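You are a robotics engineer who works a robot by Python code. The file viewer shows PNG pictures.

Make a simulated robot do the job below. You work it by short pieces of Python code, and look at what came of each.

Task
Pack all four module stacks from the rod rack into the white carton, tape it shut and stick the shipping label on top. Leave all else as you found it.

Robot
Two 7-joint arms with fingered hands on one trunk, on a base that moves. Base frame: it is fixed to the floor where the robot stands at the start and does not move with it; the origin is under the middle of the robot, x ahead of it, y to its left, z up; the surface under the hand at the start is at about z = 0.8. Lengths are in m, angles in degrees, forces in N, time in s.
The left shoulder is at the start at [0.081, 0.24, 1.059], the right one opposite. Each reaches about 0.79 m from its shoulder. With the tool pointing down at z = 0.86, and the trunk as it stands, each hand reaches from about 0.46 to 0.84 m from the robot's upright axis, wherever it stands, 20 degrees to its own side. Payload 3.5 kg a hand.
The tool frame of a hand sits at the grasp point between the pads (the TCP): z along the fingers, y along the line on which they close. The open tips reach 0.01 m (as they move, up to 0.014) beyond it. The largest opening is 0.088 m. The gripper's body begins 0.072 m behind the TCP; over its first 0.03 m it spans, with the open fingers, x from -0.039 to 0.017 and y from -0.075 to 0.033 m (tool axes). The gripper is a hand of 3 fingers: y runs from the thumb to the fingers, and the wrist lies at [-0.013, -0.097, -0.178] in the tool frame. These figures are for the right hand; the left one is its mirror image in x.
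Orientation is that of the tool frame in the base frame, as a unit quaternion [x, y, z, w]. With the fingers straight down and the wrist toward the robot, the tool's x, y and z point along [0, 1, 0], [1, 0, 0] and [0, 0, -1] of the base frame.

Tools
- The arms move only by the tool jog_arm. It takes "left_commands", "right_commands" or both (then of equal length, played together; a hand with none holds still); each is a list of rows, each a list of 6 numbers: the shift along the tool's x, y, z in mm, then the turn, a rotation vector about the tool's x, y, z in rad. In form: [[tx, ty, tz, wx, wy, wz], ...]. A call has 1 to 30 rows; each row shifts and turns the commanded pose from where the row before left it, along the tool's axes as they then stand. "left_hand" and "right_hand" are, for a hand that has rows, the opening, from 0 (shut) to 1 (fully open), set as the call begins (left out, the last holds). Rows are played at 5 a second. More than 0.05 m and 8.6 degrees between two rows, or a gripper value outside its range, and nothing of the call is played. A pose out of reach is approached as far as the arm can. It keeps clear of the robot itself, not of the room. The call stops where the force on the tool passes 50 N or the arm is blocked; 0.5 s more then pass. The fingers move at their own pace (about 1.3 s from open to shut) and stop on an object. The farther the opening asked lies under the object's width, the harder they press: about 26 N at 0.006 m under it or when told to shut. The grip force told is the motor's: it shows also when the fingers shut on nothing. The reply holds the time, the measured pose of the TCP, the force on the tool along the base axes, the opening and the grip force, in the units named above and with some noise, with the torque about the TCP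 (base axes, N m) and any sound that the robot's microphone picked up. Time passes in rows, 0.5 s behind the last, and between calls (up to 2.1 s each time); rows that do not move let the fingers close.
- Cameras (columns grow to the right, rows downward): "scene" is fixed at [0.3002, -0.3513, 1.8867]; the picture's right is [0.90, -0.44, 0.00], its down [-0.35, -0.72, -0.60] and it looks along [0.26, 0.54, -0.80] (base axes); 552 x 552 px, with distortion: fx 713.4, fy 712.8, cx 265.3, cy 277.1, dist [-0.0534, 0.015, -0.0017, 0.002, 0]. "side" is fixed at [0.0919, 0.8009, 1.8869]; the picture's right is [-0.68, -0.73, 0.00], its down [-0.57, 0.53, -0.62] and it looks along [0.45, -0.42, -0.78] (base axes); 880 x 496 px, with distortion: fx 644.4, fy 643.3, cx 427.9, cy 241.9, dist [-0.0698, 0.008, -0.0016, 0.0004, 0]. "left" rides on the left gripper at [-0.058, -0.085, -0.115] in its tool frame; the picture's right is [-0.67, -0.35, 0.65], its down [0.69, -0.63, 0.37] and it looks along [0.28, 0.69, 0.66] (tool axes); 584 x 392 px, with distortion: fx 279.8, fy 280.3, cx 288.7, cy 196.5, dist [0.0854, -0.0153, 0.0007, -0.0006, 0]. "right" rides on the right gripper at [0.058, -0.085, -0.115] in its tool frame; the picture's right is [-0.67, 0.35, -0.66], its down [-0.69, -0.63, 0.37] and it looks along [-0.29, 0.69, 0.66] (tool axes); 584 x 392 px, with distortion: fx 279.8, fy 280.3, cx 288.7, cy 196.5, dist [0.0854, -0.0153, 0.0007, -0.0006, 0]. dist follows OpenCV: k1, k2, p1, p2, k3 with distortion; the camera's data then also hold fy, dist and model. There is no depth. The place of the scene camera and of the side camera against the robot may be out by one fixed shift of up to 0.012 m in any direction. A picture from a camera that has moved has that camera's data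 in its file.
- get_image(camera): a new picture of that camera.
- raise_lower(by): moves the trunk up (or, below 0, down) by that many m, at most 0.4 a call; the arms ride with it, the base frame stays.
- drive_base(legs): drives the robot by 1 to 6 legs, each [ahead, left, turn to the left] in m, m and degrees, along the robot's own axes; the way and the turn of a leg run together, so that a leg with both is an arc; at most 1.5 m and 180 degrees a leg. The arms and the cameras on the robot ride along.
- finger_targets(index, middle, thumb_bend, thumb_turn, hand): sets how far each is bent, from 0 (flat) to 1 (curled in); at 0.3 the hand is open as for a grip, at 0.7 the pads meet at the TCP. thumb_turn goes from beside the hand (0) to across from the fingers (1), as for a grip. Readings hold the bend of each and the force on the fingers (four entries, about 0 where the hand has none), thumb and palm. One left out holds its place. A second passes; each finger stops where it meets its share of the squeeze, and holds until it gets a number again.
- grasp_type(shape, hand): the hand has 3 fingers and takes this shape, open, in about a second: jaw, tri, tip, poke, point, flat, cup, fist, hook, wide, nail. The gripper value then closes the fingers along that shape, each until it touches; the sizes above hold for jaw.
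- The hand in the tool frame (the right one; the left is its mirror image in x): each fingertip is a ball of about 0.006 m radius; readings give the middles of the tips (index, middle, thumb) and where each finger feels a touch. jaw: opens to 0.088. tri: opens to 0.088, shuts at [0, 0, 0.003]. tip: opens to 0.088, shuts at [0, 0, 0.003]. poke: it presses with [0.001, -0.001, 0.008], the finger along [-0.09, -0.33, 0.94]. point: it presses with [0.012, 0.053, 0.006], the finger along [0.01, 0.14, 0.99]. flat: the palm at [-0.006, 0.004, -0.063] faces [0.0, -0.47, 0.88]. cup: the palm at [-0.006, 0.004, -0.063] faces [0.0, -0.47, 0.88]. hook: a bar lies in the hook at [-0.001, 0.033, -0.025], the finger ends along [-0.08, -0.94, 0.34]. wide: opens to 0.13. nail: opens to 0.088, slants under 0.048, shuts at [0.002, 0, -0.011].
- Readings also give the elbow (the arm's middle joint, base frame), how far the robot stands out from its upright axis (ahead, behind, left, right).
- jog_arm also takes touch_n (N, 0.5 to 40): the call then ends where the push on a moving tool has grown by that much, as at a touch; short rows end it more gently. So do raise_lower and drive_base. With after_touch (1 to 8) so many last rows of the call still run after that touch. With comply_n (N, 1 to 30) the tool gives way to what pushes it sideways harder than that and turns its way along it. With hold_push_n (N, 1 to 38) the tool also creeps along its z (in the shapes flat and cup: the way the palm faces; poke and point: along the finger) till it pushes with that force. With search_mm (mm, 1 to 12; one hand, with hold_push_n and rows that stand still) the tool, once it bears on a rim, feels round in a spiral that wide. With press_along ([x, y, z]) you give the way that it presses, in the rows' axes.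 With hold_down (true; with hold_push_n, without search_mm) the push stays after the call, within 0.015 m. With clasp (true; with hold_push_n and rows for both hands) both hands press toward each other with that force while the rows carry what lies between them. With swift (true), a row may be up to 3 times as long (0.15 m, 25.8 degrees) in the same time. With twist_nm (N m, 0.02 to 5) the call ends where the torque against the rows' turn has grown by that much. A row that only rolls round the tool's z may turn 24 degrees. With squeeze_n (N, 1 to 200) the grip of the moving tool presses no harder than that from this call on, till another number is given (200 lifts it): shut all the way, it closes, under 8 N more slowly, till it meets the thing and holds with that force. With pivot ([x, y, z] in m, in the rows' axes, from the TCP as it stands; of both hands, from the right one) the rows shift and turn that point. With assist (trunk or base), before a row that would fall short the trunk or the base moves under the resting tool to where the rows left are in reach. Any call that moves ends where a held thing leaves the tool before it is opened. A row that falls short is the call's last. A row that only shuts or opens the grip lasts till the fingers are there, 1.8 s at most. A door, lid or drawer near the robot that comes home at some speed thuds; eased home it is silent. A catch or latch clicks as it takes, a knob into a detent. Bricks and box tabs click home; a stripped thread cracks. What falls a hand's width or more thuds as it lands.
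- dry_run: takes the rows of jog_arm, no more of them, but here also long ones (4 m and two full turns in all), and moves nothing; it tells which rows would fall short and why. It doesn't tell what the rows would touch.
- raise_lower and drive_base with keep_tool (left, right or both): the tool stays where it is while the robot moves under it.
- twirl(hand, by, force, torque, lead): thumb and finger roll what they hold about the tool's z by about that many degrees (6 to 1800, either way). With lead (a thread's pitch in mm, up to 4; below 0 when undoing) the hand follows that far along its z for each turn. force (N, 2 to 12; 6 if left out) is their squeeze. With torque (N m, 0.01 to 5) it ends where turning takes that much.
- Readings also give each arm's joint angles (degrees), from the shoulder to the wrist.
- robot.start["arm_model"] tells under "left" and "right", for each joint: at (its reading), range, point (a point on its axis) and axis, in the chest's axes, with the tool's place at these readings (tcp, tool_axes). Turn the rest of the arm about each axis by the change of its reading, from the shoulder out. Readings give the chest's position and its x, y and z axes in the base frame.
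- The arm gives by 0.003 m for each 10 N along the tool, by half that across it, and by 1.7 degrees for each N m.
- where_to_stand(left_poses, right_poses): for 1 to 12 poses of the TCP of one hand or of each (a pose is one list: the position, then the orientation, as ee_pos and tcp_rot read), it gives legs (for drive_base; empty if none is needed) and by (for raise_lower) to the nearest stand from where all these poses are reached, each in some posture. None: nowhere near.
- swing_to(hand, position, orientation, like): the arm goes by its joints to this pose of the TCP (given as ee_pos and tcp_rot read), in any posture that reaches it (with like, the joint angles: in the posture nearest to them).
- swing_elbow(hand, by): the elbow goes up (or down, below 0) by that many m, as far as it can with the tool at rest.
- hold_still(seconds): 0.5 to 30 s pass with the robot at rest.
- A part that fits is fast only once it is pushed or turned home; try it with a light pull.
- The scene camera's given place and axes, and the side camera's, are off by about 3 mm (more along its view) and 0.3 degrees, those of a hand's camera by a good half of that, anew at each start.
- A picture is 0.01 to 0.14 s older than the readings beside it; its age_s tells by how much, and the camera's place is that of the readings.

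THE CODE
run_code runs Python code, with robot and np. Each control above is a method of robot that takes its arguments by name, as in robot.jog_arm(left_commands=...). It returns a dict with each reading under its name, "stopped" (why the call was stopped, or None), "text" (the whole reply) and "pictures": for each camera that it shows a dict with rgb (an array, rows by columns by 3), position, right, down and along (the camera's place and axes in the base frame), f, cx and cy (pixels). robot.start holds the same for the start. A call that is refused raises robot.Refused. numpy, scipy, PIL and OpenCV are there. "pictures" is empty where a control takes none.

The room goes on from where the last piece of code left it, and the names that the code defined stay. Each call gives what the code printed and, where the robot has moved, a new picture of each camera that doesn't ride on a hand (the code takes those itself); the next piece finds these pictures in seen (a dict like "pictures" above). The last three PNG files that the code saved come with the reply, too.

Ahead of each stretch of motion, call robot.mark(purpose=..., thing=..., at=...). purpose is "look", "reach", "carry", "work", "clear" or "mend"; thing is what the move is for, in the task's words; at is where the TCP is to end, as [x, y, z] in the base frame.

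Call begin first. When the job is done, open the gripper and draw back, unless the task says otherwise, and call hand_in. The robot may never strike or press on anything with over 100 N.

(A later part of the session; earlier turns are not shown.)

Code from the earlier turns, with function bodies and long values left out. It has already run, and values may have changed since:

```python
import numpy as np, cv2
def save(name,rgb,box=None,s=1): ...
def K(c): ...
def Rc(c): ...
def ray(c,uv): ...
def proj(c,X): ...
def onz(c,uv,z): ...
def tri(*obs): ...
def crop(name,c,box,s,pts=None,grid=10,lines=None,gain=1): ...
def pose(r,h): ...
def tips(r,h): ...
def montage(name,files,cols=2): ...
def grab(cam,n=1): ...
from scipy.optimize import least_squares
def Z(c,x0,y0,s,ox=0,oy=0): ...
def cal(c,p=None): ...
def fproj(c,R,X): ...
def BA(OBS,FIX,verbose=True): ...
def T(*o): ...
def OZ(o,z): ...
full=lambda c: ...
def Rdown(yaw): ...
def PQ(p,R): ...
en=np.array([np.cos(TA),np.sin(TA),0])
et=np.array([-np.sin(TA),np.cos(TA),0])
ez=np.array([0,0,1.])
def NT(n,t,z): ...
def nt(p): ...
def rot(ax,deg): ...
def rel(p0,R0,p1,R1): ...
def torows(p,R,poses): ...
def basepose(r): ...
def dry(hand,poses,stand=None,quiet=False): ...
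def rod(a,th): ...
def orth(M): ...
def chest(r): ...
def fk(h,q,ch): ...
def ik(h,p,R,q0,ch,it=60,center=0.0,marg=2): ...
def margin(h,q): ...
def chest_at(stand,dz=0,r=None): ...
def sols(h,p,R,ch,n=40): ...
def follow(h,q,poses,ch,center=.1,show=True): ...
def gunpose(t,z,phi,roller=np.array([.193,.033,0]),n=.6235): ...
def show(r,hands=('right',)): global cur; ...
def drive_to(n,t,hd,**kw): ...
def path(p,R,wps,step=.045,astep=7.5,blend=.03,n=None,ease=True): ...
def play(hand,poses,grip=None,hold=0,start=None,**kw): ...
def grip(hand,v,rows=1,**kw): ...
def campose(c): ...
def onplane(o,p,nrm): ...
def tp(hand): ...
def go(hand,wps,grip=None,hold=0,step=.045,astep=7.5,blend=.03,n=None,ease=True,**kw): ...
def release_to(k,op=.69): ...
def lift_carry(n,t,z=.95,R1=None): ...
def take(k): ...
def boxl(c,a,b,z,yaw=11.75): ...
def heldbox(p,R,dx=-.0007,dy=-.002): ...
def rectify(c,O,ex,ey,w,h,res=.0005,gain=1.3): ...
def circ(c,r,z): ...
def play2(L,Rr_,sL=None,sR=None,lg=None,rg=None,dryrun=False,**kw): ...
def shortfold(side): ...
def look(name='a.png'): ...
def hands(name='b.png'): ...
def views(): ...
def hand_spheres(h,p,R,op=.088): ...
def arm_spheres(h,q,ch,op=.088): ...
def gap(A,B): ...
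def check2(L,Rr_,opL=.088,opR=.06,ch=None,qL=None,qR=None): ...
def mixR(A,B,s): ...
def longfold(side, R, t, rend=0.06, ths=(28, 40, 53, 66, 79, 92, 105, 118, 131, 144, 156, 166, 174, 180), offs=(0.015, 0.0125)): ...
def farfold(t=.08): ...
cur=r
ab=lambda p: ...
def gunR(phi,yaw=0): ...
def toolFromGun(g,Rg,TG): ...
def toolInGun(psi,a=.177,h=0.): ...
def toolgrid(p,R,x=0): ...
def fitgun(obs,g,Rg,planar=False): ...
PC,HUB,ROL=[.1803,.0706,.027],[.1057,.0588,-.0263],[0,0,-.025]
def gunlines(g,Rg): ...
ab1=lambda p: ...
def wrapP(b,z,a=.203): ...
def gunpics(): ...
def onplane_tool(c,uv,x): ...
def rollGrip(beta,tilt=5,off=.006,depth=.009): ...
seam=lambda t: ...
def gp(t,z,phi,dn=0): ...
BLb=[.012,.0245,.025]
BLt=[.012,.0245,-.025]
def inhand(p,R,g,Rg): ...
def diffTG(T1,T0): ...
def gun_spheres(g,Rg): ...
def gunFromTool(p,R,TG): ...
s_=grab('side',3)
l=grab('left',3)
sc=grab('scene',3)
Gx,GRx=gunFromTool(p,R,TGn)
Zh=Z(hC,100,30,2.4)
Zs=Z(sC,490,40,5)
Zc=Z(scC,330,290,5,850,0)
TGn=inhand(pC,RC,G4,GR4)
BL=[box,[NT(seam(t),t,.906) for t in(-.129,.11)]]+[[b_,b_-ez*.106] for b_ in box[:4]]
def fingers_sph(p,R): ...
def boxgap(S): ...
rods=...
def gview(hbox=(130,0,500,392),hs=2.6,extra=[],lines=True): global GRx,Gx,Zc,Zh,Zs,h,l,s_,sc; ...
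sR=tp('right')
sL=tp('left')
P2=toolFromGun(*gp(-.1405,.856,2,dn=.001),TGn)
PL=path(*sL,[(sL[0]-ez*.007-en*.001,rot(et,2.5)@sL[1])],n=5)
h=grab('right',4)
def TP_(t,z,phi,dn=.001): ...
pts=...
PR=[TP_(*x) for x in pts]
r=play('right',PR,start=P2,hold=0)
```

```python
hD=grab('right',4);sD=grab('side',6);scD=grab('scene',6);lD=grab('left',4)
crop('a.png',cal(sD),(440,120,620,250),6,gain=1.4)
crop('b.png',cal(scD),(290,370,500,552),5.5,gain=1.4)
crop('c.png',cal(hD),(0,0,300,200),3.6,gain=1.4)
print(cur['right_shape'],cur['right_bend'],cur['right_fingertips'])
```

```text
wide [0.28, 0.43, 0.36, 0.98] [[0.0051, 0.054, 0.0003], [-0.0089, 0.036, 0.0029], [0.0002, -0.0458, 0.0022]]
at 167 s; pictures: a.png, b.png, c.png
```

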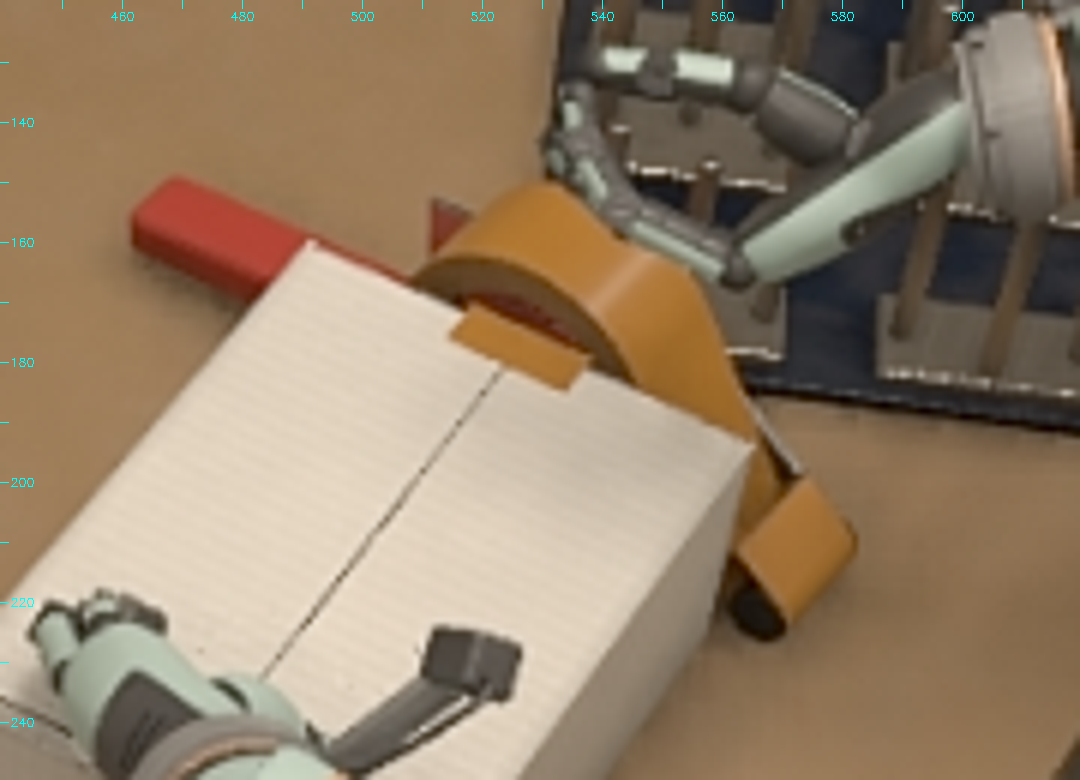

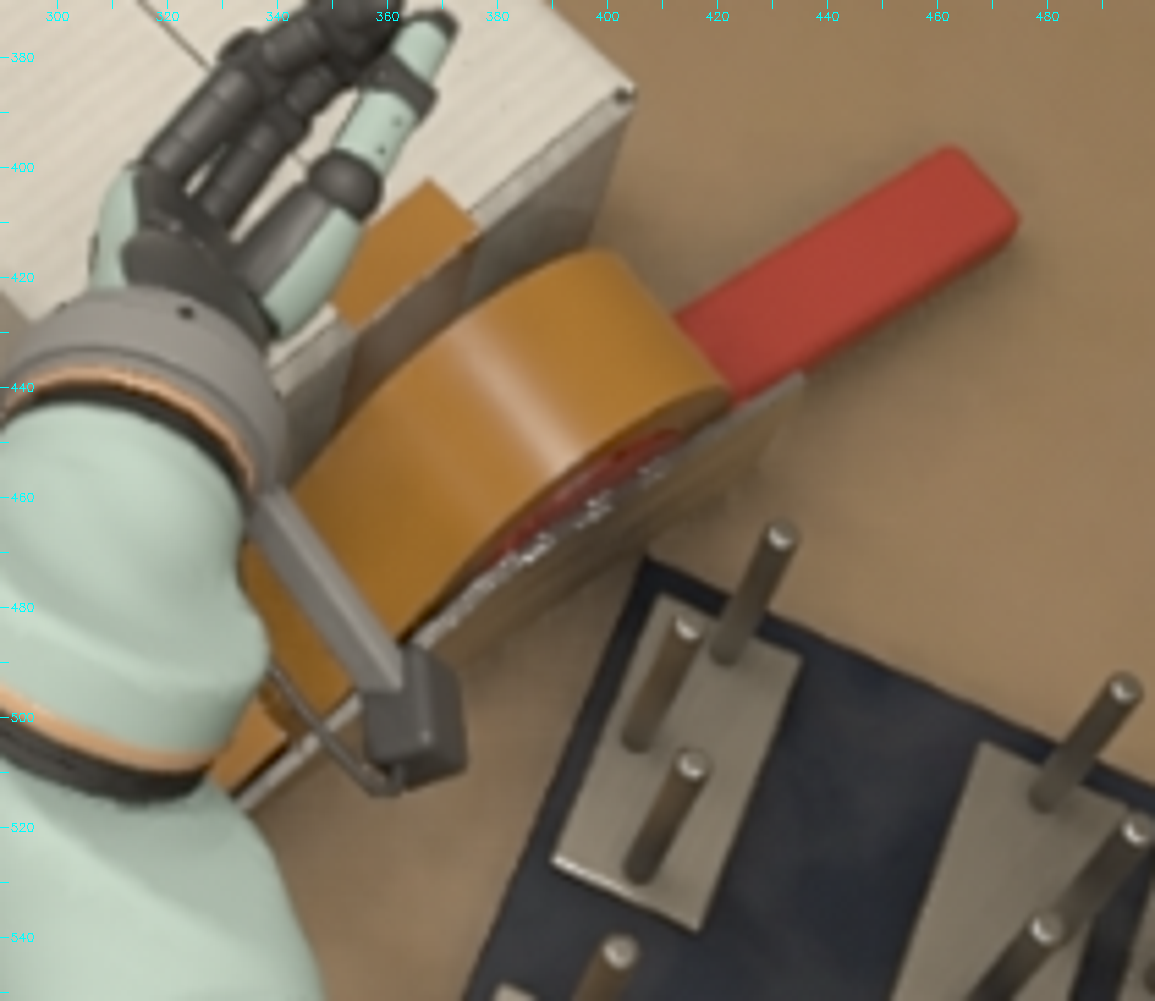

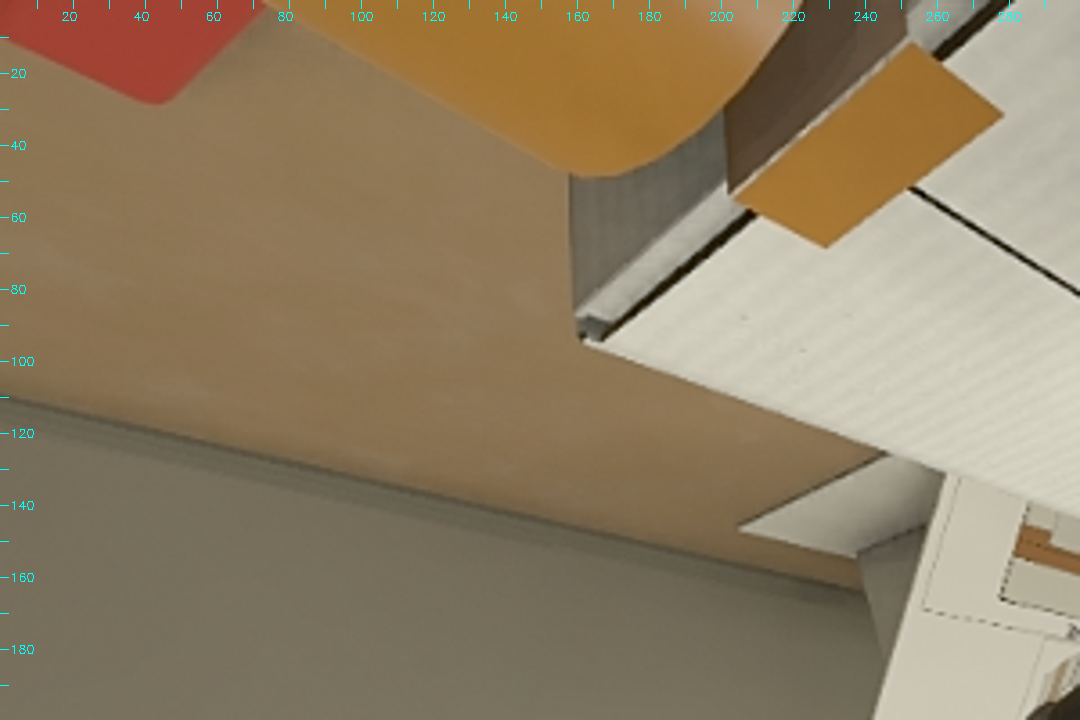

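```python
Zs=Z(sD,440,120,6);Zc=Z(scD,290,370,5.5);Zh=Z(hD,0,0,3.6)
Rg=np.column_stack([en,ez,np.cross(en,ez)]);g=NT(.52,-.18,.812)
G5,GR5=fitgun([(Zs(757,614),ROL),(Zs(432,199),PC),(Zs(733,550),BLt),(Zs(805,477),BLb),(Zs(153,194),[.291,.0425,0]),(Zc(803,374),PC),(Zc(986,178),[.291,.0425,0]),(Zh(160,108),[.291,.0425,-.015])],g,Rg)
print('roller',nt(G5),'A',nt(GR5[:,0]),'B',nt(GR5[:,1]),'h',nt(GR5[:,2]))
for nm,v in dict(hub=[.1057,.0588,0],hbase=[.165,.0205,0],hend=[.291,.0205,0],PC=PC).items(): print(nm,nt(G5+GR5@v))
crop('a.png',cal(sD),(440,120,620,250),6,gain=1.4,lines=gunlines(G5,GR5)+BL)
crop('b.png',cal(scD),(290,370,500,552),5.5,gain=1.4,lines=gunlines(G5,GR5)+BL)
```

```text
px res [-0.1 -0.2 -0.6  0.9 -0.2  0.4  0.  -0.9  0.4 -0.  -0.2  0.5 -0.2  0.2 -0.2  0.3]
roller [ 0.5216 -0.1677  0.8136] A [ 0.9903 -0.0772 -0.1153] B [0.1157 0.0018 0.9933] h [-0.0764 -0.997   0.0107]
hub [ 0.6331 -0.1757  0.8598]
hbase [ 0.6874 -0.1804  0.8149]
hend [ 0.8121 -0.1901  0.8004]
PC [ 0.7062 -0.2084  0.8632]
at 167 s; pictures: a.png, b.png
```

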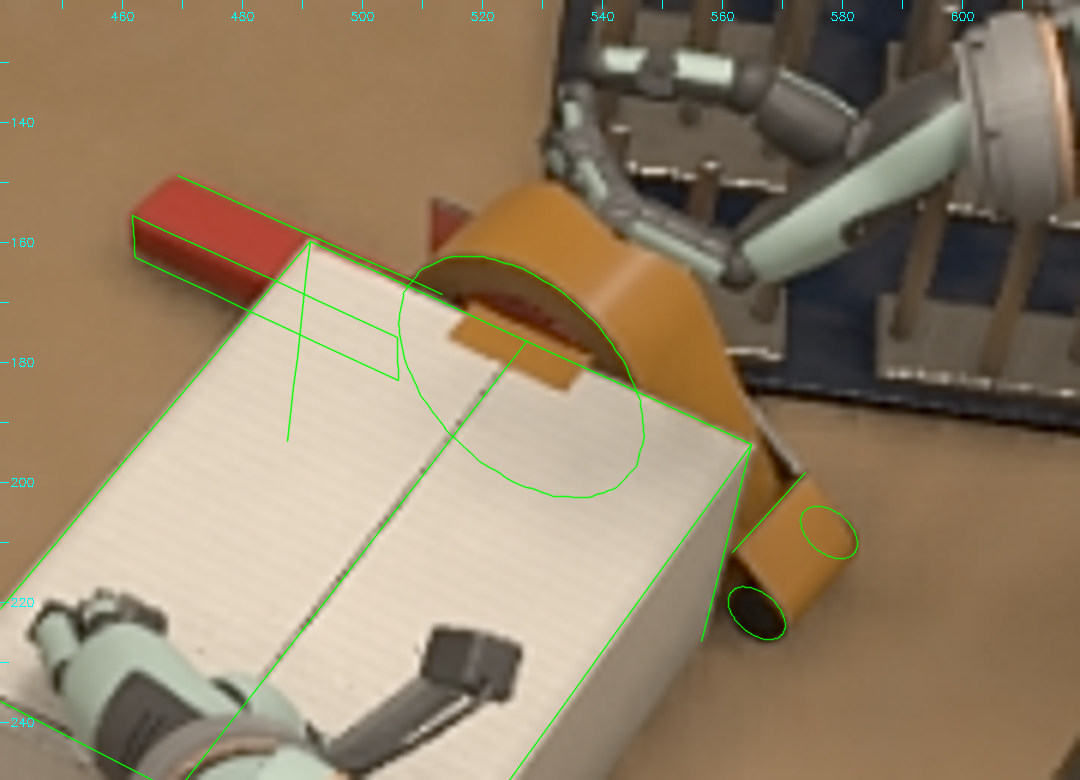

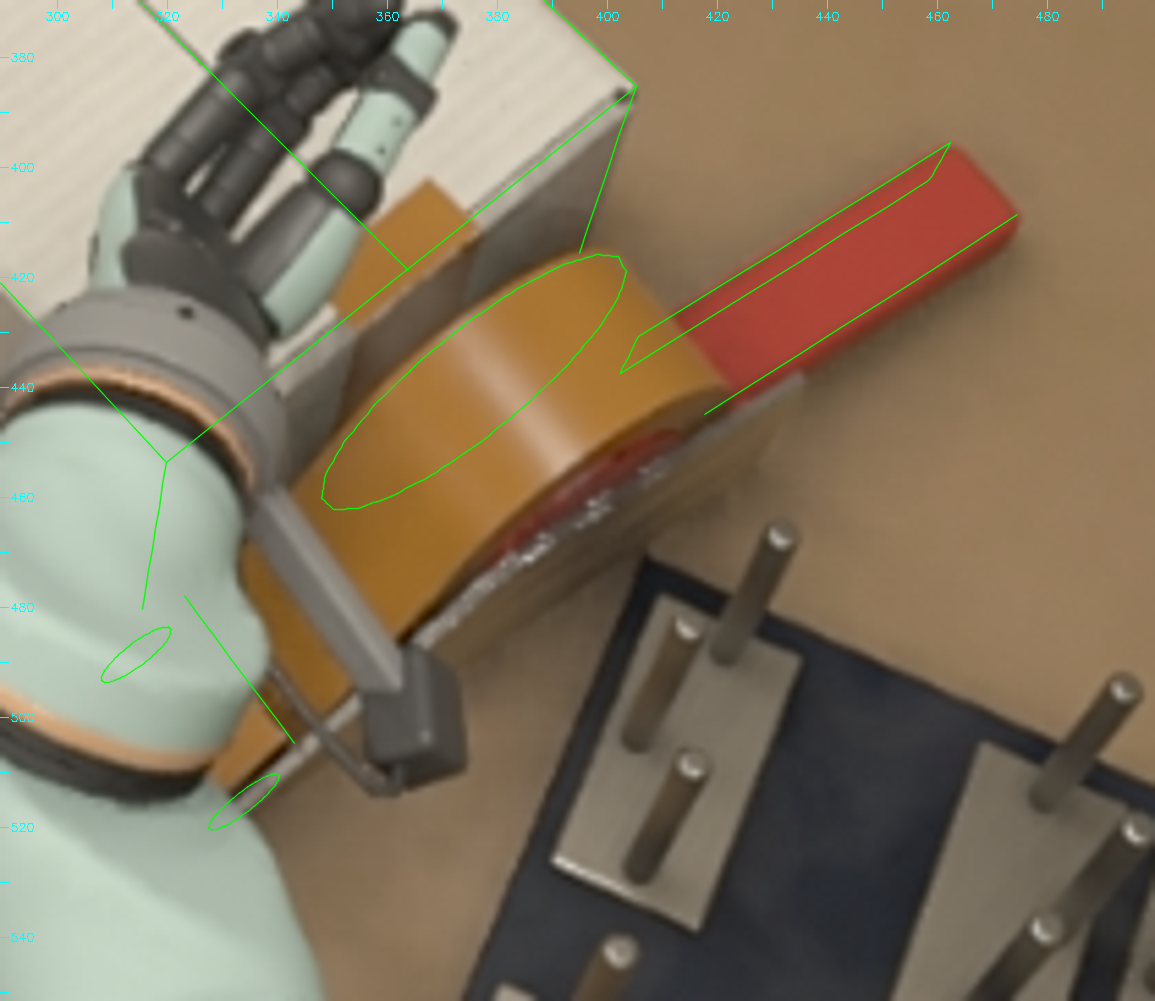

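```python
AX=np.array([0,.88,.47]);AX/=np.linalg.norm(AX);NO=np.array([0,-AX[2],AX[1]]);PALM=np.array([0,.004,-.063])
def powerGrip(a=.215,axis=(0,0,1.),xs=1,ca=-.003,cn=.011):
    x=np.array([xs,0,0.]);ax=np.array(axis,float);no=np.cross(x,ax)
    Rt=np.column_stack([x,ax,no])@np.column_stack([[1,0,0],AX,NO]).T
    return np.array([a,.0315,0])-Rt@(PALM+AX*ca+NO*cn),Rt
def axialGrip(sg,a=.108,b=.093,lean=6.6):
    f=np.radians(lean);z=np.array([np.sin(f),-np.cos(f),0]);y=np.array([0,0,sg*1.]);return np.array([a,b,0]),np.column_stack([np.cross(y,z),y,z])
TL=powerGrip()
ch0=chest(cur);qR=np.array(cur['right_joint angles']);qL=np.array(cur['left_joint angles'])
for sg in (1,-1):
    P=toolFromGun(G5,GR5,axialGrip(sg));print('right pick',sg,nt(P[0]),nt(P[1][:,1]).round(2),nt(P[1][:,2]).round(2))
    w,m,lg_=follow('right',qR,[(P[0]+ez*.08,P[1]),P],ch0,show=False);print('   follow',round(w,3),round(m),np.round(lg_[-1]))
    print(sols('right',*P,ch0))
tape=[(-.143,.856,3),(-.143,.91,8),(-.11,.918,35),(0,.918,45),(.11,.918,55),(.122,.86,57),(.14,.86,20)]
for stand in [None,(0,-.1,11.7),(0,-.2,11.7),(-.05,-.15,11.7),(.05,-.15,11.7)]:
    ch=ch0 if stand is None else chest_at(stand)
    Ph=toolFromGun(NT(.6,-.15,.98),gunR(96),TL)
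    w,m,lg0=follow('left',qL,[Ph],ch,show=False);print(stand,'handover',round(w,3),round(m),np.round(lg0[-1]))
    w,m,lg_=follow('left',lg0[-1],[toolFromGun(*gp(-.16,.95,20),TL)]+[toolFromGun(*gp(*x),TL) for x in tape],ch,show=False);print('   tape',round(w,3),round(m),[np.round(lg_[i]).astype(int).tolist() for i in(1,3,6,7)])
```

```text
right pick 1 [ 0.6393 -0.1758  0.8935] [-0.08 -1.    0.01] [-0.   -0.01 -1.  ]
   follow 0.0 5 [ 103.   33.  -81.   55.  131. -149. -167.]
[array([  89.4686,  -13.0288,   45.2227,   54.488 ,  -24.3859, -140.3965,  131.4542]), array([  98.8794,   32.2676,  -70.2554,   54.9841,  132.203 , -162.    , -157.5993]), array([ 126.8049,   24.5316, -139.0272,   54.56  ,  -91.0204,  103.6912,  -82.8055]), array([ 121.9767,  -15.6742,  124.8494,   54.6553, -109.9324,  -94.978 ,  115.7575]), array([  84.5994,   -6.6634,   27.2252,   54.2241,   47.7985,  159.6253, -170.    ]), array([  84.8613,   -7.1537,   28.4429,   54.238 ,    5.4976, -157.9145,  148.6286]), array([ 111.539 ,   33.4837,  -99.2762,   55.0806, -142.0448,  131.8256,  -93.9489]), array([ 128.4074,   -9.7385,  144.7877,   54.3996,   -2.7437,   88.793 , -111.3104]), array([ 124.3386,   27.0778, -131.4507,   54.6018,  149.0825, -108.406 ,  166.1949]), array([ 119.7572,   30.5142, -118.9386,   54.8444, -116.0442,  116.8536,  -85.6863])]
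right pick -1 [ 0.6393 -0.1758  0.8935] [ 0.08  1.   -0.01] [-0.   -0.01 -1.  ]
   follow 0.0 21 [  81.   46.  -39.   57.  132. -105.  -29.]
[array([ 77.0633,  17.1856,  21.3422,  56.3226, 152.7412, 154.0403,  41.4197]), array([101.6303,  54.689 , -89.3165,  57.2232, 162.    , -80.4291, -49.6781]), array([ 97.6242,  -0.6372,  80.5283,  57.2443,  78.7134, 159.2384,   4.0489]), array([  82.6926,   47.1253,  -43.321 ,   56.6165,  134.1584, -102.2828,  -30.6181]), array([ 122.6211,   45.5504, -141.3004,   56.4979, -151.3611,  -72.7086,  -75.8119]), array([  79.0408,   42.532 ,  -30.6427,   56.407 , -124.3116,  110.6298,   82.3944]), array([  78.3234,   14.2753,   27.5291,   56.3552,  100.9527, -159.786 ,   -6.0432]), array([ 116.4447,    3.5828,  123.4645,   56.8078,  -28.603 , -124.9222,  -75.6601]), array([ 113.2906,   52.4294, -115.6203,   57.0203,  -38.4228,   73.7927,   76.3303]), array([ 106.923 ,   -0.4574,  100.9817,   57.1103,    4.1485, -142.4748,  -58.2902]), array([ 93.7153,  53.5452, -71.7425,  57.1068, -80.4889,  87.289 ,  87.0107])]
None handover 0.0 36 [ 86.  44. -63. 108.  49. -98. 116.]
   tape 0.191 2 [[124, -21, -91, 4, 54, -94, 31], [125, -13, -3, 4, -14, -94, 41], [108, 20, -5, 4, 8, -71, 18], [114, 2, -6, 4, -22, -88, 26]]
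(0, -0.1, 11.7) handover 0.0 27 [ 78.  65. -58. 117.  47. -81. 106.]
   tape 0.0 29 [[123, 12, -96, 66, 72, -124, 61], [122, 46, -89, 98, 75, -115, 81], [91, 92, -83, 110, 40, -59, 72], [102, 76, -81, 114, 49, -100, 56]]
(0, -0.2, 11.7) handover 0.0 28 [ 69.  80. -54. 116.  45. -61.  96.]
   tape 0.0 28 [[118, 32, -93, 88, 69, -129, 66], [116, 63, -86, 107, 66, -106, 71], [86, 98, -82, 98, 37, -37, 60], [95, 89, -78, 111, 39, -79, 45]]
(-0.05, -0.15, 11.7) handover 0.0 39 [ 77.  67. -58. 105.  46. -65.  94.]
   tape 0.0 40 [[115, 18, -88, 63, 55, -114, 49], [109, 49, -76, 90, 60, -106, 63], [82, 86, -72, 92, 42, -47, 55], [94, 75, -73, 100, 40, -83, 42]]
(0.05, -0.15, 11.7) handover 0.0 15 [ 70.  78. -54. 129.  47. -78. 108.]
   tape 0.0 16 [[133, 22, -107, 91, 91, -131, 81], [129, 58, -98, 115, 80, -116, 89], [93, 104, -90, 116, 34, -50, 72], [100, 90, -82, 125, 47, -95, 55]]
at 167 s; pictures: none, as the robot has not moved
```

```python
TRx=axialGrip(-1)
Ppick=toolFromGun(G5,GR5,TRx)
HUBc=np.array([.1057,.0588,0])
def gunAt(hub,yaw,roll=0,pitch=0):
    Rg=rot(ez,yaw)@rot(en,roll)@rot(et,-pitch)@np.column_stack([en,ez,np.cross(en,ez)]);return hub-Rg@HUBc,Rg
res=[]
for stand in [(-.002,.022,11.2),(0,-.13,11.7),(-.03,-.15,11.7)]:
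    ch=chest_at(stand)
    w,m,lp=follow('right',qR,[(Ppick[0]+ez*.08,Ppick[1]),Ppick],ch,show=False);print(stand,'pick',round(w,3),round(m),np.round(lp[-1]))
    for n_,t_ in [(.48,-.15),(.53,-.15),(.48,-.08),(.53,-.08),(.58,-.12)]:
        for yaw in (0,20,40,60):
            g=gunAt(NT(n_,t_,1.0),yaw,0,-6.6)
            PRh=toolFromGun(*g,TRx);PLh=toolFromGun(*g,TL)
            a=follow('right',lp[-1],[(Ppick[0]+ez*.12,Ppick[1]),PRh],ch,show=False);b=follow('left',qL,[PLh],ch,show=False)
            res.append((min(a[1] if a[0]<.002 else -1,b[1] if b[0]<.002 else -1),stand,n_,t_,yaw,round(a[1]),round(b[1]),round(a[0],3),round(b[0],3),np.round(a[2][-1]).astype(int).tolist(),np.round(b[2][-1]).astype(int).tolist(),gap(arm_spheres('left',b[2][-1],ch,.03),arm_spheres('right',a[2][-1],ch,.05))))
for x in sorted(res,key=lambda x:-x[0])[:16]: print(x[1:])
```

```text
(-0.002, 0.022, 11.2) pick 0.0 21 [  81.   46.  -39.   57.  132. -105.  -29.]
(0, -0.13, 11.7) pick 0.0 21 [ 88.  32. -46.  56. 123. -93. -21.]
(-0.03, -0.15, 11.7) pick 0.0 21 [ 94.  22. -41.  35. 119. -97. -30.]
((0, -0.13, 11.7), 0.53, -0.08, 0, 36, 35, 0.0, 0.0, [97, 28, -38, 76, 126, -107, 11], [77, 24, -19, 52, 129, -98, -30], (0.065, 14, 1))
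((0, -0.13, 11.7), 0.48, -0.08, 0, 36, 33, 0.0, 0.0, [96, 32, -40, 90, 126, -104, 20], [69, 32, -26, 73, 131, -88, -24], (0.065, 14, 1))
((0, -0.13, 11.7), 0.53, -0.15, 0, 31, 39, 0.0, 0.0, [93, 38, -36, 83, 133, -109, 10], [82, 17, -23, 46, 125, -90, -33], (0.065, 14, 1))
((0, -0.13, 11.7), 0.48, -0.15, 0, 31, 38, 0.0, 0.0, [91, 43, -37, 97, 133, -105, 18], [74, 26, -32, 70, 126, -80, -25], (0.065, 14, 1))
((0, -0.13, 11.7), 0.53, -0.08, 20, 25, 41, 0.0, 0.0, [100, 22, -35, 63, 139, -121, -5], [70, 42, -35, 76, 123, -64, -22], (0.065, 14, 1))
((0, -0.13, 11.7), 0.48, -0.08, 20, 25, 43, 0.0, 0.0, [97, 27, -37, 79, 139, -115, 3], [67, 51, -40, 92, 121, -54, -17], (0.065, 14, 1))
((0, -0.13, 11.7), 0.58, -0.12, 20, 24, 43, 0.0, 0.0, [103, 21, -31, 46, 140, -129, -13], [78, 29, -32, 55, 121, -69, -29], (0.065, 14, 1))
((-0.002, 0.022, 11.2), 0.53, -0.08, 0, 23, 26, 0.0, 0.0, [88, 48, -33, 86, 141, -113, 6], [92, 7, -24, 28, 122, -84, -41], (0.065, 14, 1))
((-0.002, 0.022, 11.2), 0.48, -0.08, 0, 22, 40, 0.0, 0.0, [86, 54, -33, 100, 141, -108, 11], [81, 17, -36, 60, 122, -73, -27], (0.065, 14, 1))
((0, -0.13, 11.7), 0.53, -0.15, 20, 18, 44, 0.0, 0.0, [96, 33, -36, 72, 146, -123, -4], [76, 37, -42, 74, 117, -56, -19], (0.065, 14, 1))
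((0, -0.13, 11.7), 0.48, -0.15, 20, 18, 43, 0.0, 0.0, [93, 38, -37, 87, 146, -116, 2], [75, 46, -50, 91, 113, -45, -11], (0.065, 14, 1))
((-0.03, -0.15, 11.7), 0.48, -0.15, 0, 16, 37, 0.0, 0.0, [91, 34, -33, 87, 130, -112, 16], [77, 23, -26, 59, 127, -88, -28], (0.065, 14, 1))
((-0.03, -0.15, 11.7), 0.48, -0.15, 20, 16, 44, 0.0, 0.0, [94, 30, -33, 76, 144, -123, 1], [73, 42, -43, 82, 117, -53, -17], (0.065, 14, 1))
((-0.03, -0.15, 11.7), 0.53, -0.15, 0, 16, 19, 0.0, 0.0, [94, 30, -31, 71, 128, -116, 8], [92, 14, -15, 21, 124, -98, -44], (0.065, 14, 1))
((-0.03, -0.15, 11.7), 0.53, -0.15, 20, 16, 44, 0.0, 0.0, [99, 24, -30, 57, 141, -130, -6], [76, 33, -36, 63, 120, -64, -25], (0.065, 14, 1))
((-0.03, -0.15, 11.7), 0.48, -0.08, 0, 16, 32, 0.0, 0.0, [96, 24, -35, 79, 123, -109, 17], [72, 29, -20, 62, 132, -97, -26], (0.065, 14, 1))
at 167 s; pictures: none, as the robot has not moved
```

```python
for nm,o in dict(tapeFar=[Zh(729,194),Zc(480,228)],tapeEndFar=[Zh(826,248),Zc(429,179),Zs(449,338)],tapeEndNear=[Zh(1003,115),Zs(569,391)],tapeNear=[Zh(911,42),Zc(356,331),Zs(589,355)],FR=[Zh(583,341),Zc(634,90),Zs(311,240)]).items():
    x=T(*o);print(nm,nt(x[0]) if isinstance(x,tuple) else nt(x))
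print('roll faces',nt(G5+GR5@[.108,.093,-.023]),nt(G5+GR5@[.108,.093,.023]))
print('rod',[nt(OZ(Zc(*u),.905)) for u in[(781,535),(688,626),(692,763)]])
```

```text
tapeFar [ 0.6484 -0.132   0.906 ]
tapeEndFar [ 0.6467 -0.1126  0.9075]
tapeEndNear [ 0.5996 -0.1141  0.9081]
tapeNear [ 0.6014 -0.1336  0.9074]
FR [ 0.7116 -0.1269  0.9058]
roll faces [ 0.6411 -0.1529  0.8932] [ 0.6375 -0.1988  0.8937]
rod [array([ 0.65  , -0.2442,  0.905 ]), array([ 0.6136, -0.2467,  0.905 ]), array([ 0.5891, -0.2728,  0.905 ])]
at 167 s; pictures: none, as the robot has not moved
```

```python
TRx=axialGrip(-1,a=.109,b=.091)
Ppick=toolFromGun(G5,GR5,TRx);Ppick=(Ppick[0]-Ppick[1][:,1]*.004,Ppick[1])
s=tp('right')
poses=path(*s,[(NT(.632,-.172,.99),mixR(s[1],Ppick[1],.7)),(Ppick[0]+ez*.06,Ppick[1]),(Ppick[0]+ez*.036,Ppick[1])],step=.04,astep=7.8,blend=.02)
w,m,lg_=follow('right',np.array(cur['right_joint angles']),poses,chest(cur),show=False);print(len(poses),w,m,np.round(lg_[-1]))
print(min(boxgap(hand_spheres('right',*P,.06)) for P in poses),min(gap(hand_spheres('right',*P,.06),gun_spheres(G5,GR5)) for P in poses))
rr=dry('right',poses)
if 'every row is in reach' in rr['text']:
    robot.mark(purpose='mend',thing='tape gun',at=[float(x) for x in Ppick[0]])
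    r=play('right',poses,start=s,grip=.45)
    print(cur['right_fingertips'],nt(tp('right')[0]),nt(Ppick[0]))
    h=grab('right',3);sc=grab('scene',3);s_=grab('side',3)
    crop('a.png',cal(h),(0,0,584,392),2,gain=1.4,lines=gunlines(G5,GR5)+BL)
    crop('b.png',cal(sc),(290,330,500,552),4.5,gain=1.4,lines=gunlines(G5,GR5))
```

```text
16 1.369777095642921e-10 21.214214885034608 [  85.   47.  -39.   56.  135. -109.  -26.]
0.0159 (0.01, 0, 6)
every row is in reach
right fingertips at the last pose, as now bent (base frame): [[0.656, -0.032, 0.924], [0.672, -0.044, 0.924], [0.665, -0.057, 0.925]]
t 170.8 stopped: None | base [-0.0068, 0.0217, 11.2]
right ntz [ 0.64   -0.1806  0.9283] z [ 0.   -0.01 -1.  ] y [ 0.07  1.   -0.01] F [-0.8  0.4 -0.3] M [ 0.01 -0.02  0.  ] w 0.0591 g 0.0 ff [0.1, 0.0, 0.0, 0.1, 0.0, 0.0] q [ 93  54 -62  58 148 -95 -35]
  > right joints allow a turn about the tool's z of: [190.0, -30.0]
[[0.0049, 0.0342, 0.0044], [-0.0092, 0.0347, 0.0043], [-0.0001, -0.0359, 0.0025]] [ 0.6407 -0.1789  0.9272] [ 0.6398 -0.1799  0.8914]
at 171 s; pictures: scene, side, a.png, b.png
```

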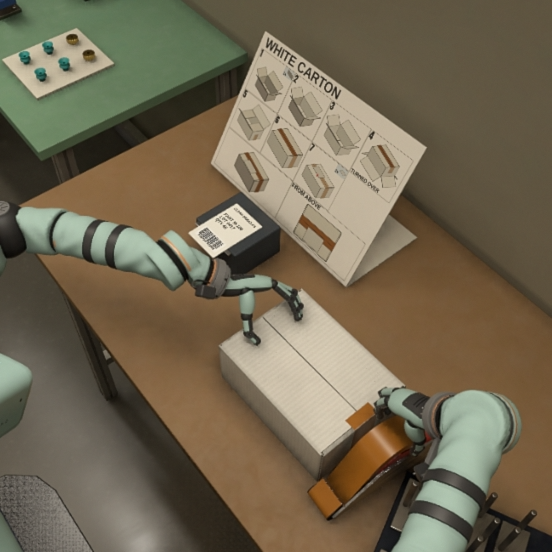

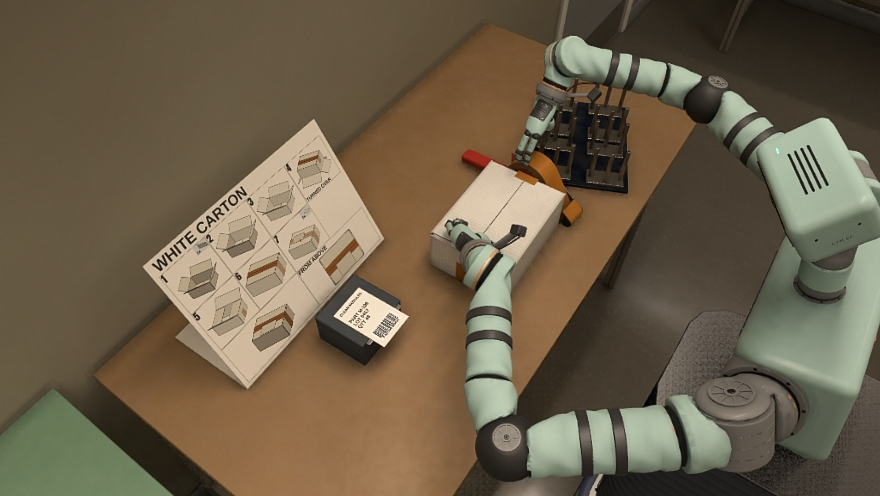

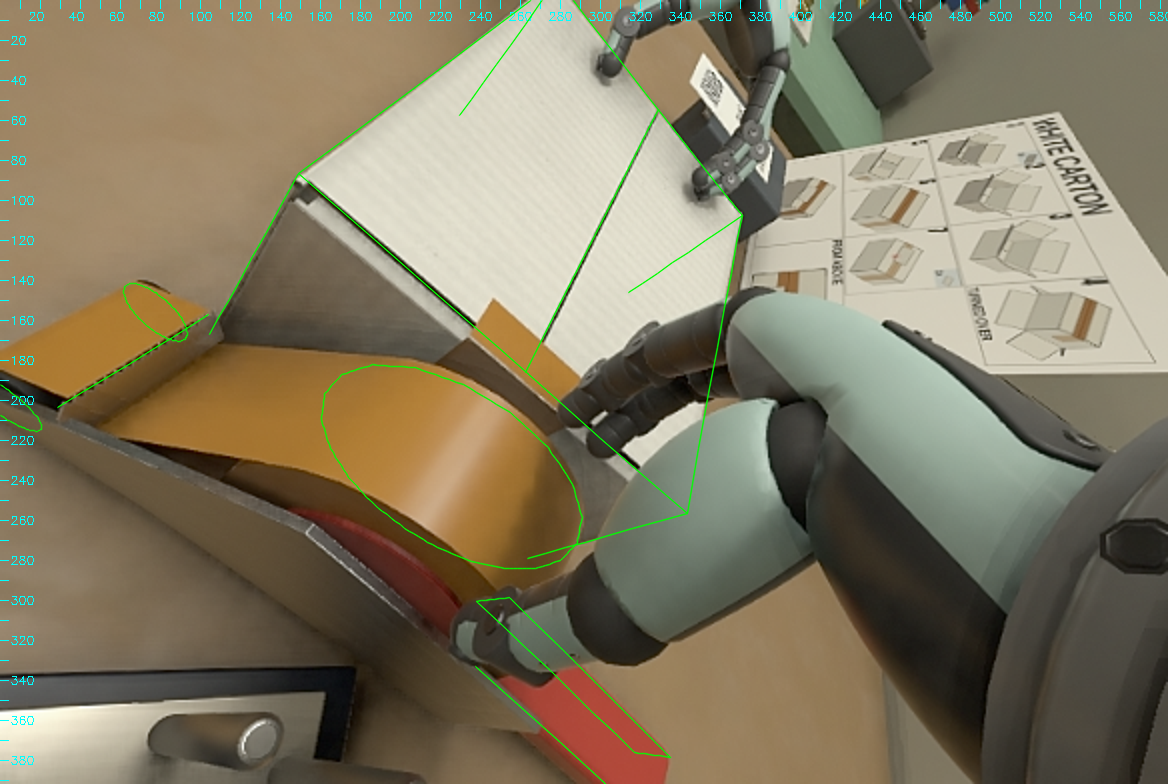

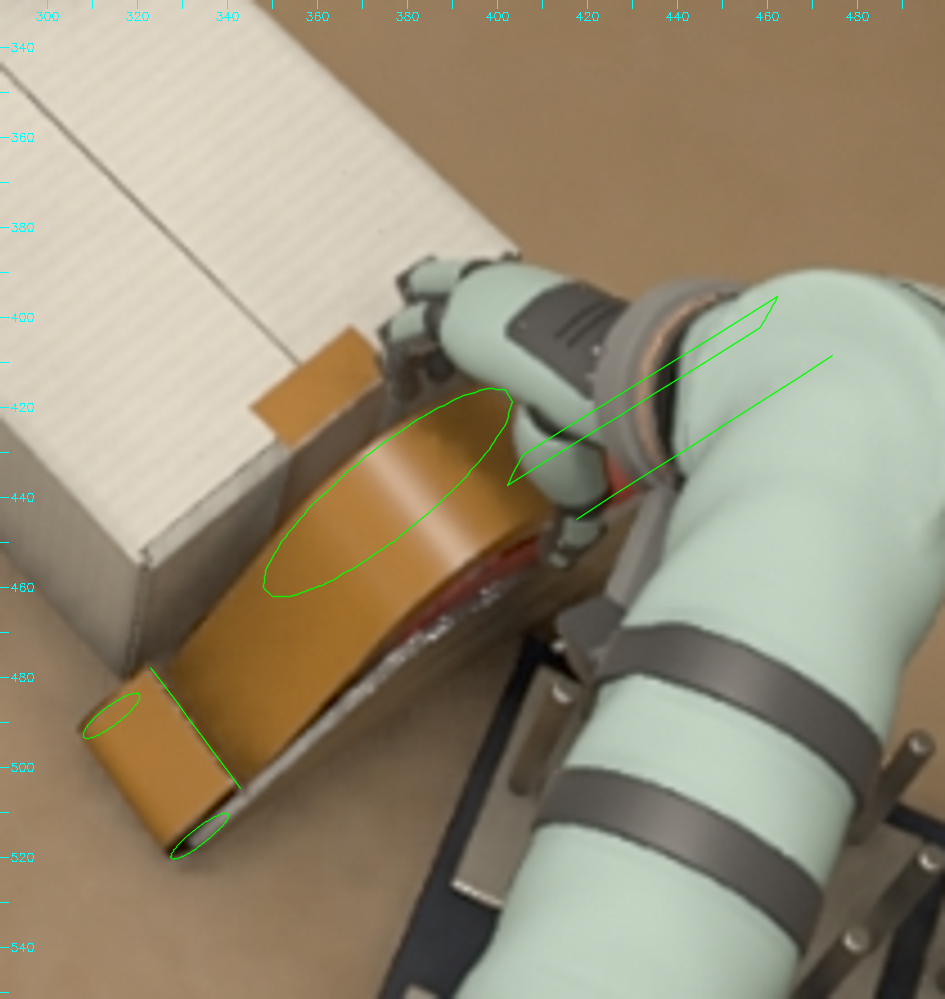

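```python
def onGun(o,g,Rg,hh):
    cc=cal(o[0]);return least_squares(lambda v:proj(cc,g+Rg@[v[0],v[1],hh])[0]-np.array(o[1]),[.1,.05],x_scale=.01).x.round(4)
Zh=Z(h,0,0,2)
print('plate corners',onGun(Zh(311,527),G5,GR5,.028),onGun(Zh(535,731),G5,GR5,.029),onGun(Zh(60,418),G5,GR5,.028))
s=tp('right')
tg=Ppick[0]-Ppick[1][:,1]*.0005
r=play('right',path(*s,[(tg,Ppick[1])],step=.012),start=s,touch_n=2.5)
p,R=tp('right');print('tips in gun',[np.round(GR5.T@(p+R@np.array(v)-G5),4) for v in cur['right_fingertips']])
```

```text
plate corners [0.0739 0.0781] [0.1759 0.0748] [0.015  0.0288]
t 172.9 stopped: stopped in row 4 (right hand): the force on the tool changed by as much as was asked; the commanded pose now lies on the row's line, as far along as the tool got | base [-0.0068, 0.0217, 11.2]
right ntz [ 0.6392 -0.1823  0.8951] z [ 0.   -0.01 -1.  ] y [ 0.08  1.   -0.01] F [-0.1 -0.5 -0.6] M [ 0.04 -0.02  0.  ] w 0.0591 g 0.0 ff [0.0, 0.0, 0.0, 0.0, 0.1, 0.0] q [ 89  54 -62  59 145 -92 -38]
  > right joints allow a turn about the tool's z of: [190.0, -30.0]
  > stopped in row 4 (right hand): the force on the tool changed by as much as was asked; the commanded pose now lies on the row's line, as far along as the tool got
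tips in gun [array([ 0.1055,  0.0896, -0.0277]), array([ 0.1195,  0.0913, -0.0281]), array([0.1098, 0.0918, 0.0424])]
at 173 s; pictures: scene, side
```

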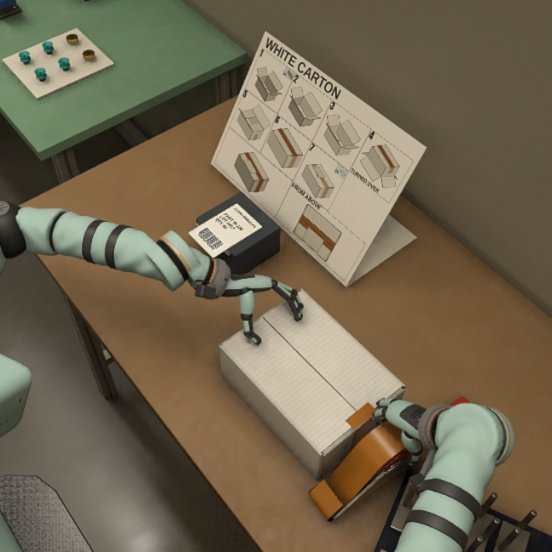

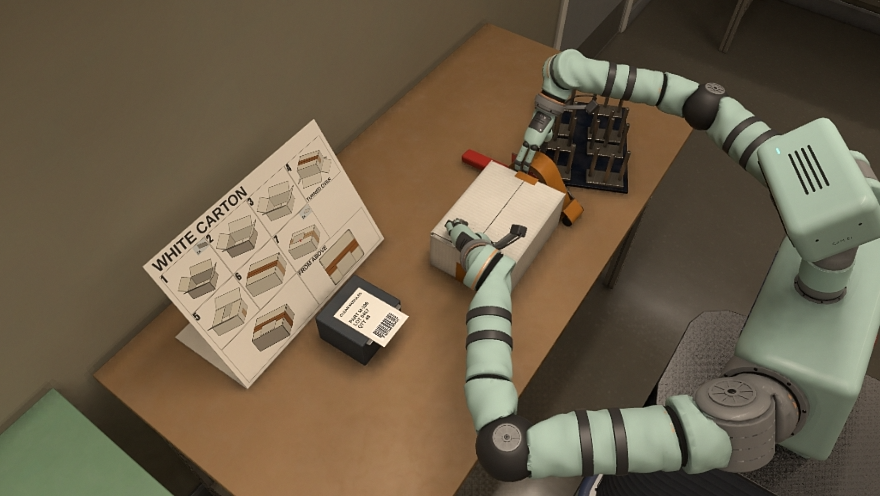

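```python
r=grip('right',0.,rows=6)
h=grab('right',3);sc=grab('scene',3);s_=grab('side',3)
p,R=campose(h);print('tips in gun',[np.round(GR5.T@(p+R@np.array(v)-G5),4) for v in cur['right_fingertips']],cur['right_fingertips'])
crop('a.png',cal(h),(0,0,584,392),2,gain=1.4,lines=gunlines(G5,GR5)+BL)
crop('b.png',cal(s_),(440,100,620,250),6,gain=1.4,lines=gunlines(G5,GR5))
```

```text
t 175.4 stopped: None | base [-0.0068, 0.0217, 11.2]
right ntz [ 0.6388 -0.182   0.8946] z [ 0.   -0.01 -1.  ] y [ 0.08  1.   -0.01] F [-0.4 -0.1  0.1] M [-0.04  0.02  0.03] w 0.0407 g 26.6 ff [16.4, 8.8, 0.0, 0.1, 25.3, 0.0] q [ 89  54 -62  59 145 -92 -38]
  > left_mean force: [-0.06, 0.0, 0.77]
  > right_mean force: [-0.16, 0.28, 0.09]
  > right_touch: [[0.0049, 0.028, 0.0028], [-0.0098, 0.0279, 0.003], [0.0008, -0.0216, 0.0018]]
  > right joints allow a turn about the tool's z of: [190.0, -30.0]
tips in gun [array([ 0.1049,  0.0902, -0.0249]), array([ 0.1195,  0.0911, -0.0253]), array([0.1092, 0.0923, 0.0311])] [[0.005, 0.0312, 0.0032], [-0.0096, 0.0316, 0.004], [0.0001, -0.0248, 0.0015]]
at 175 s; pictures: scene, side, a.png, b.png
```

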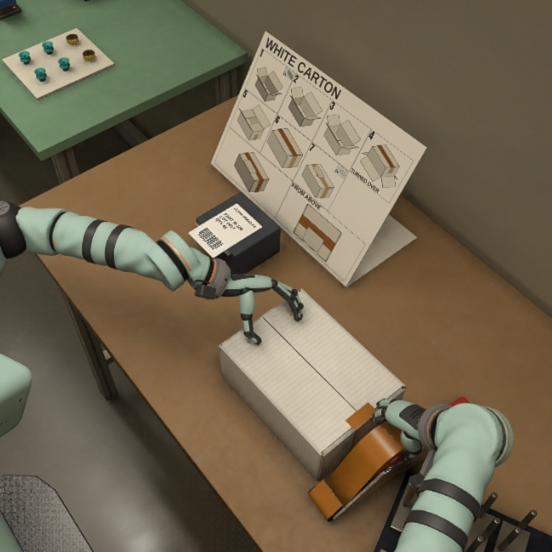

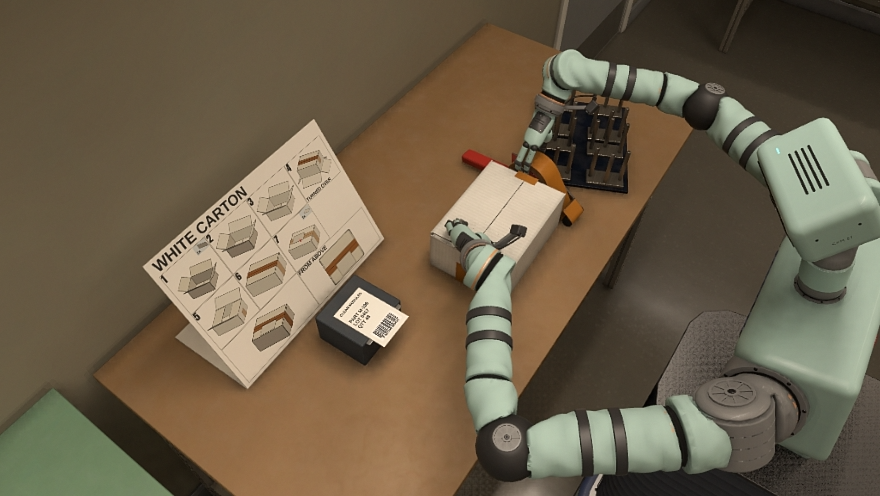

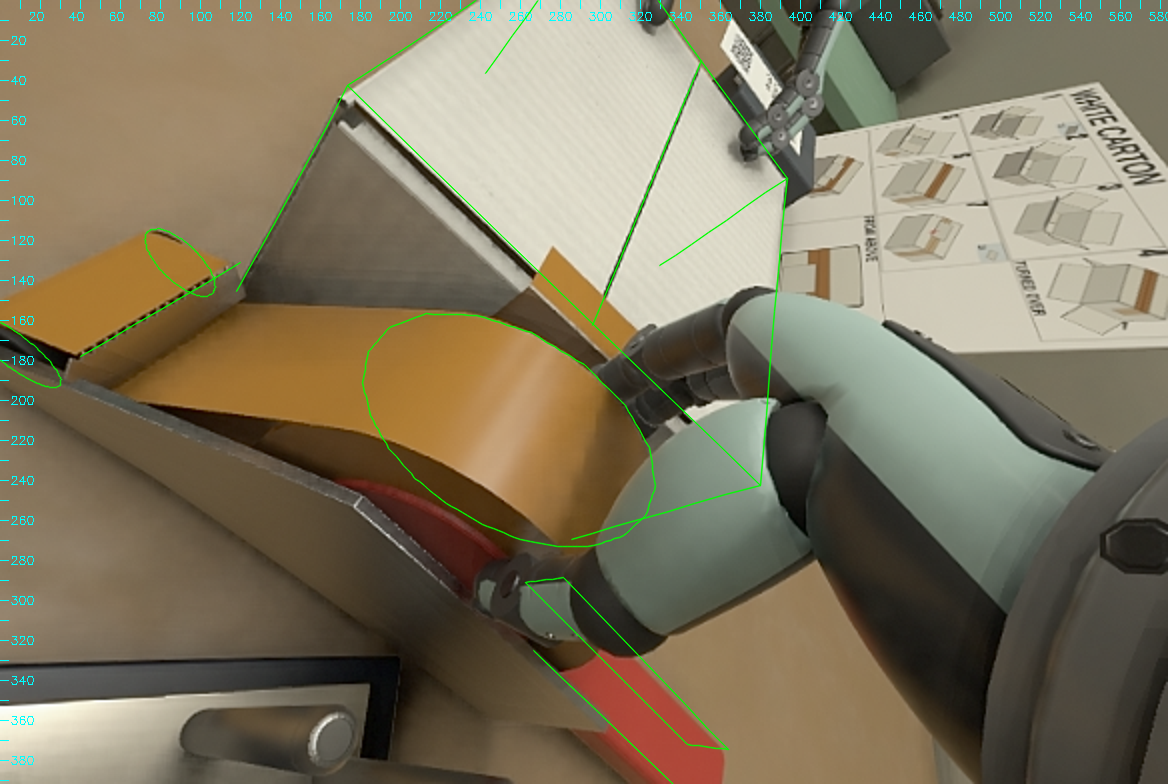

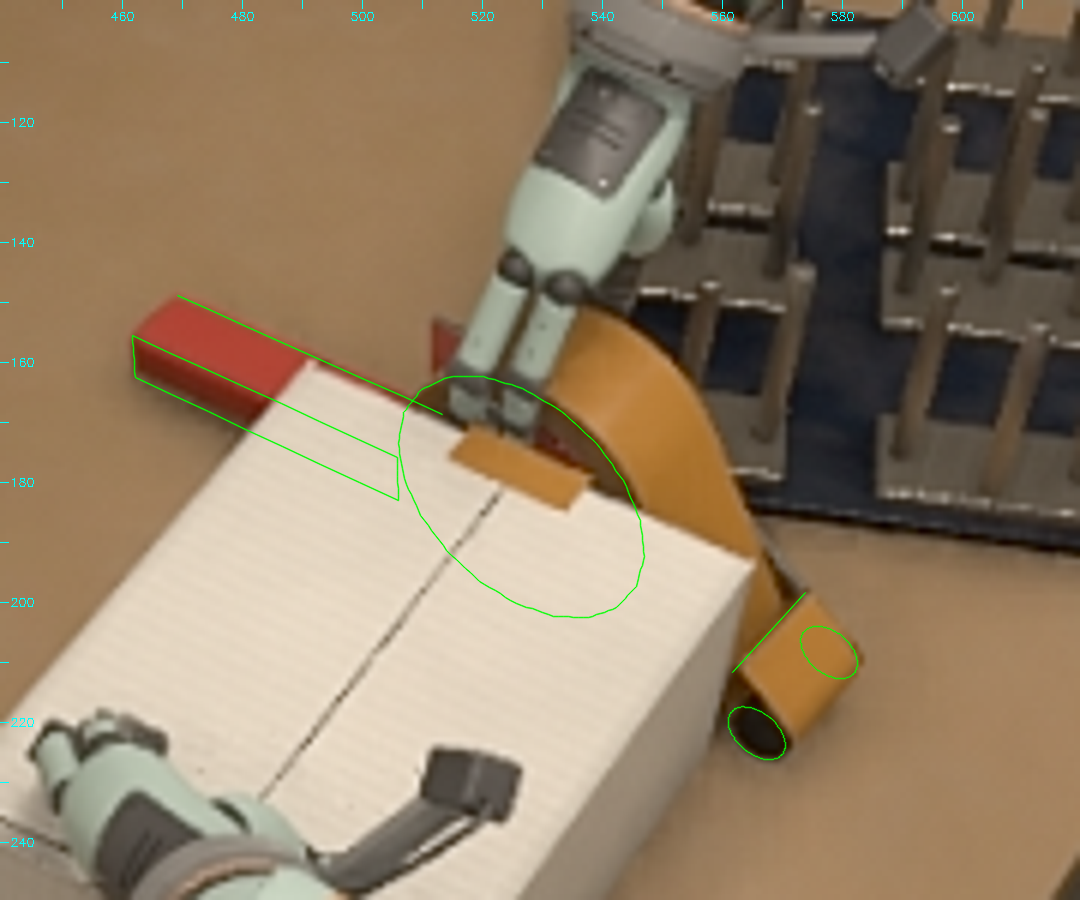

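```python
sR=tp('right');sL=tp('left')
G6=G5-et*.002;TRh=inhand(*sR,G6,GR5)
ST2=(0.,-.13,11.7);b,B=basepose(cur);dB=NT(ST2[0],ST2[1],0)-b;dB[2]=0
gH=gunAt(NT(.58,-.15,1.025),15,0,-6.6)
PRh=toolFromGun(*gH,TRh);PLh=toolFromGun(*gH,TL);PLpre=(PLh[0]+ez*.055-gH[1][:,2]*.01,PLh[1])
PR=path(*sR,[(sR[0]+ez*.125,sR[1]),PRh],n=14,blend=.03)
PL=path(*sL,[(sL[0]+ez*.05,mixR(sL[1],PLh[1],.1)),(PLpre[0]-dB,PLpre[1])],n=14,blend=.03)
print('left end',nt(PL[-1][0]),'right end',nt(PR[-1][0]))
a_,b_=check2(PL,PR,.07,.05)
print('box',min(boxgap(hand_spheres('left',*P,.07)) for P in PL[1:]),[boxgap(gun_spheres(*gunFromTool(*P,TRh))) for P in PR],min(gap(gun_spheres(*gunFromTool(*P,TRh)),rods) for P in PR))
ch=chest_at(ST2)
q=ik('right',*PRh,b_[-1],ch,center=.1);print(np.round(q[0]),q[1],margin('right',q[0]))
w,m,lg_=follow('left',a_[-1],[PLpre,PLh],ch,show=False);print(w,m,np.round(lg_[-1]),gap(arm_spheres('left',lg_[-1],ch,.05),arm_spheres('right',q[0],ch,.05)),gap(arm_spheres('left',lg_[-1],ch,.05)[10:],gun_spheres(*gH)))
rr=play2(PL,PR,sL,sR,dryrun=True)
```

```text
left end [0.6794 0.01   0.9942] right end [ 0.5883 -0.1522  1.0595]
err 0.0 0.0 margin 42 2 gap (0.125, 3, 4) at 11 qL [ 88.  26. -25.  48. 121. -81. -22.] qR [  99.   47.  -39.   55.  162. -137.  -12.]
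box 0.0408 [0.014, 0.014, 0.014, 0.014, 0.014, 0.0161, 0.0253, 0.0363, 0.0426, 0.0458, 0.0468, 0.0503, 0.0548, 0.0574] (0.031, 5, 5)
[ 104.   29.  -36.   51.  145. -126.   -9.] 2.819601085803719e-10 18.99738004691963
1.5777688781491985e-10 42.23677349245742 [ 84.  19. -19.  45. 114. -81. -28.] (0.068, 14, 1) (0.005, 0, 16)
every row is in reach
left fingertips at the last pose, as now bent (base frame): [[0.673, 0.116, 1.006], [0.683, 0.115, 1.009], [0.645, 0.179, 0.973]]
right fingertips at the last pose, as now bent (base frame): [[0.585, -0.004, 1.057], [0.598, 0.003, 1.057], [0.615, -0.052, 1.058]]
at 175 s; pictures: scene, side
```

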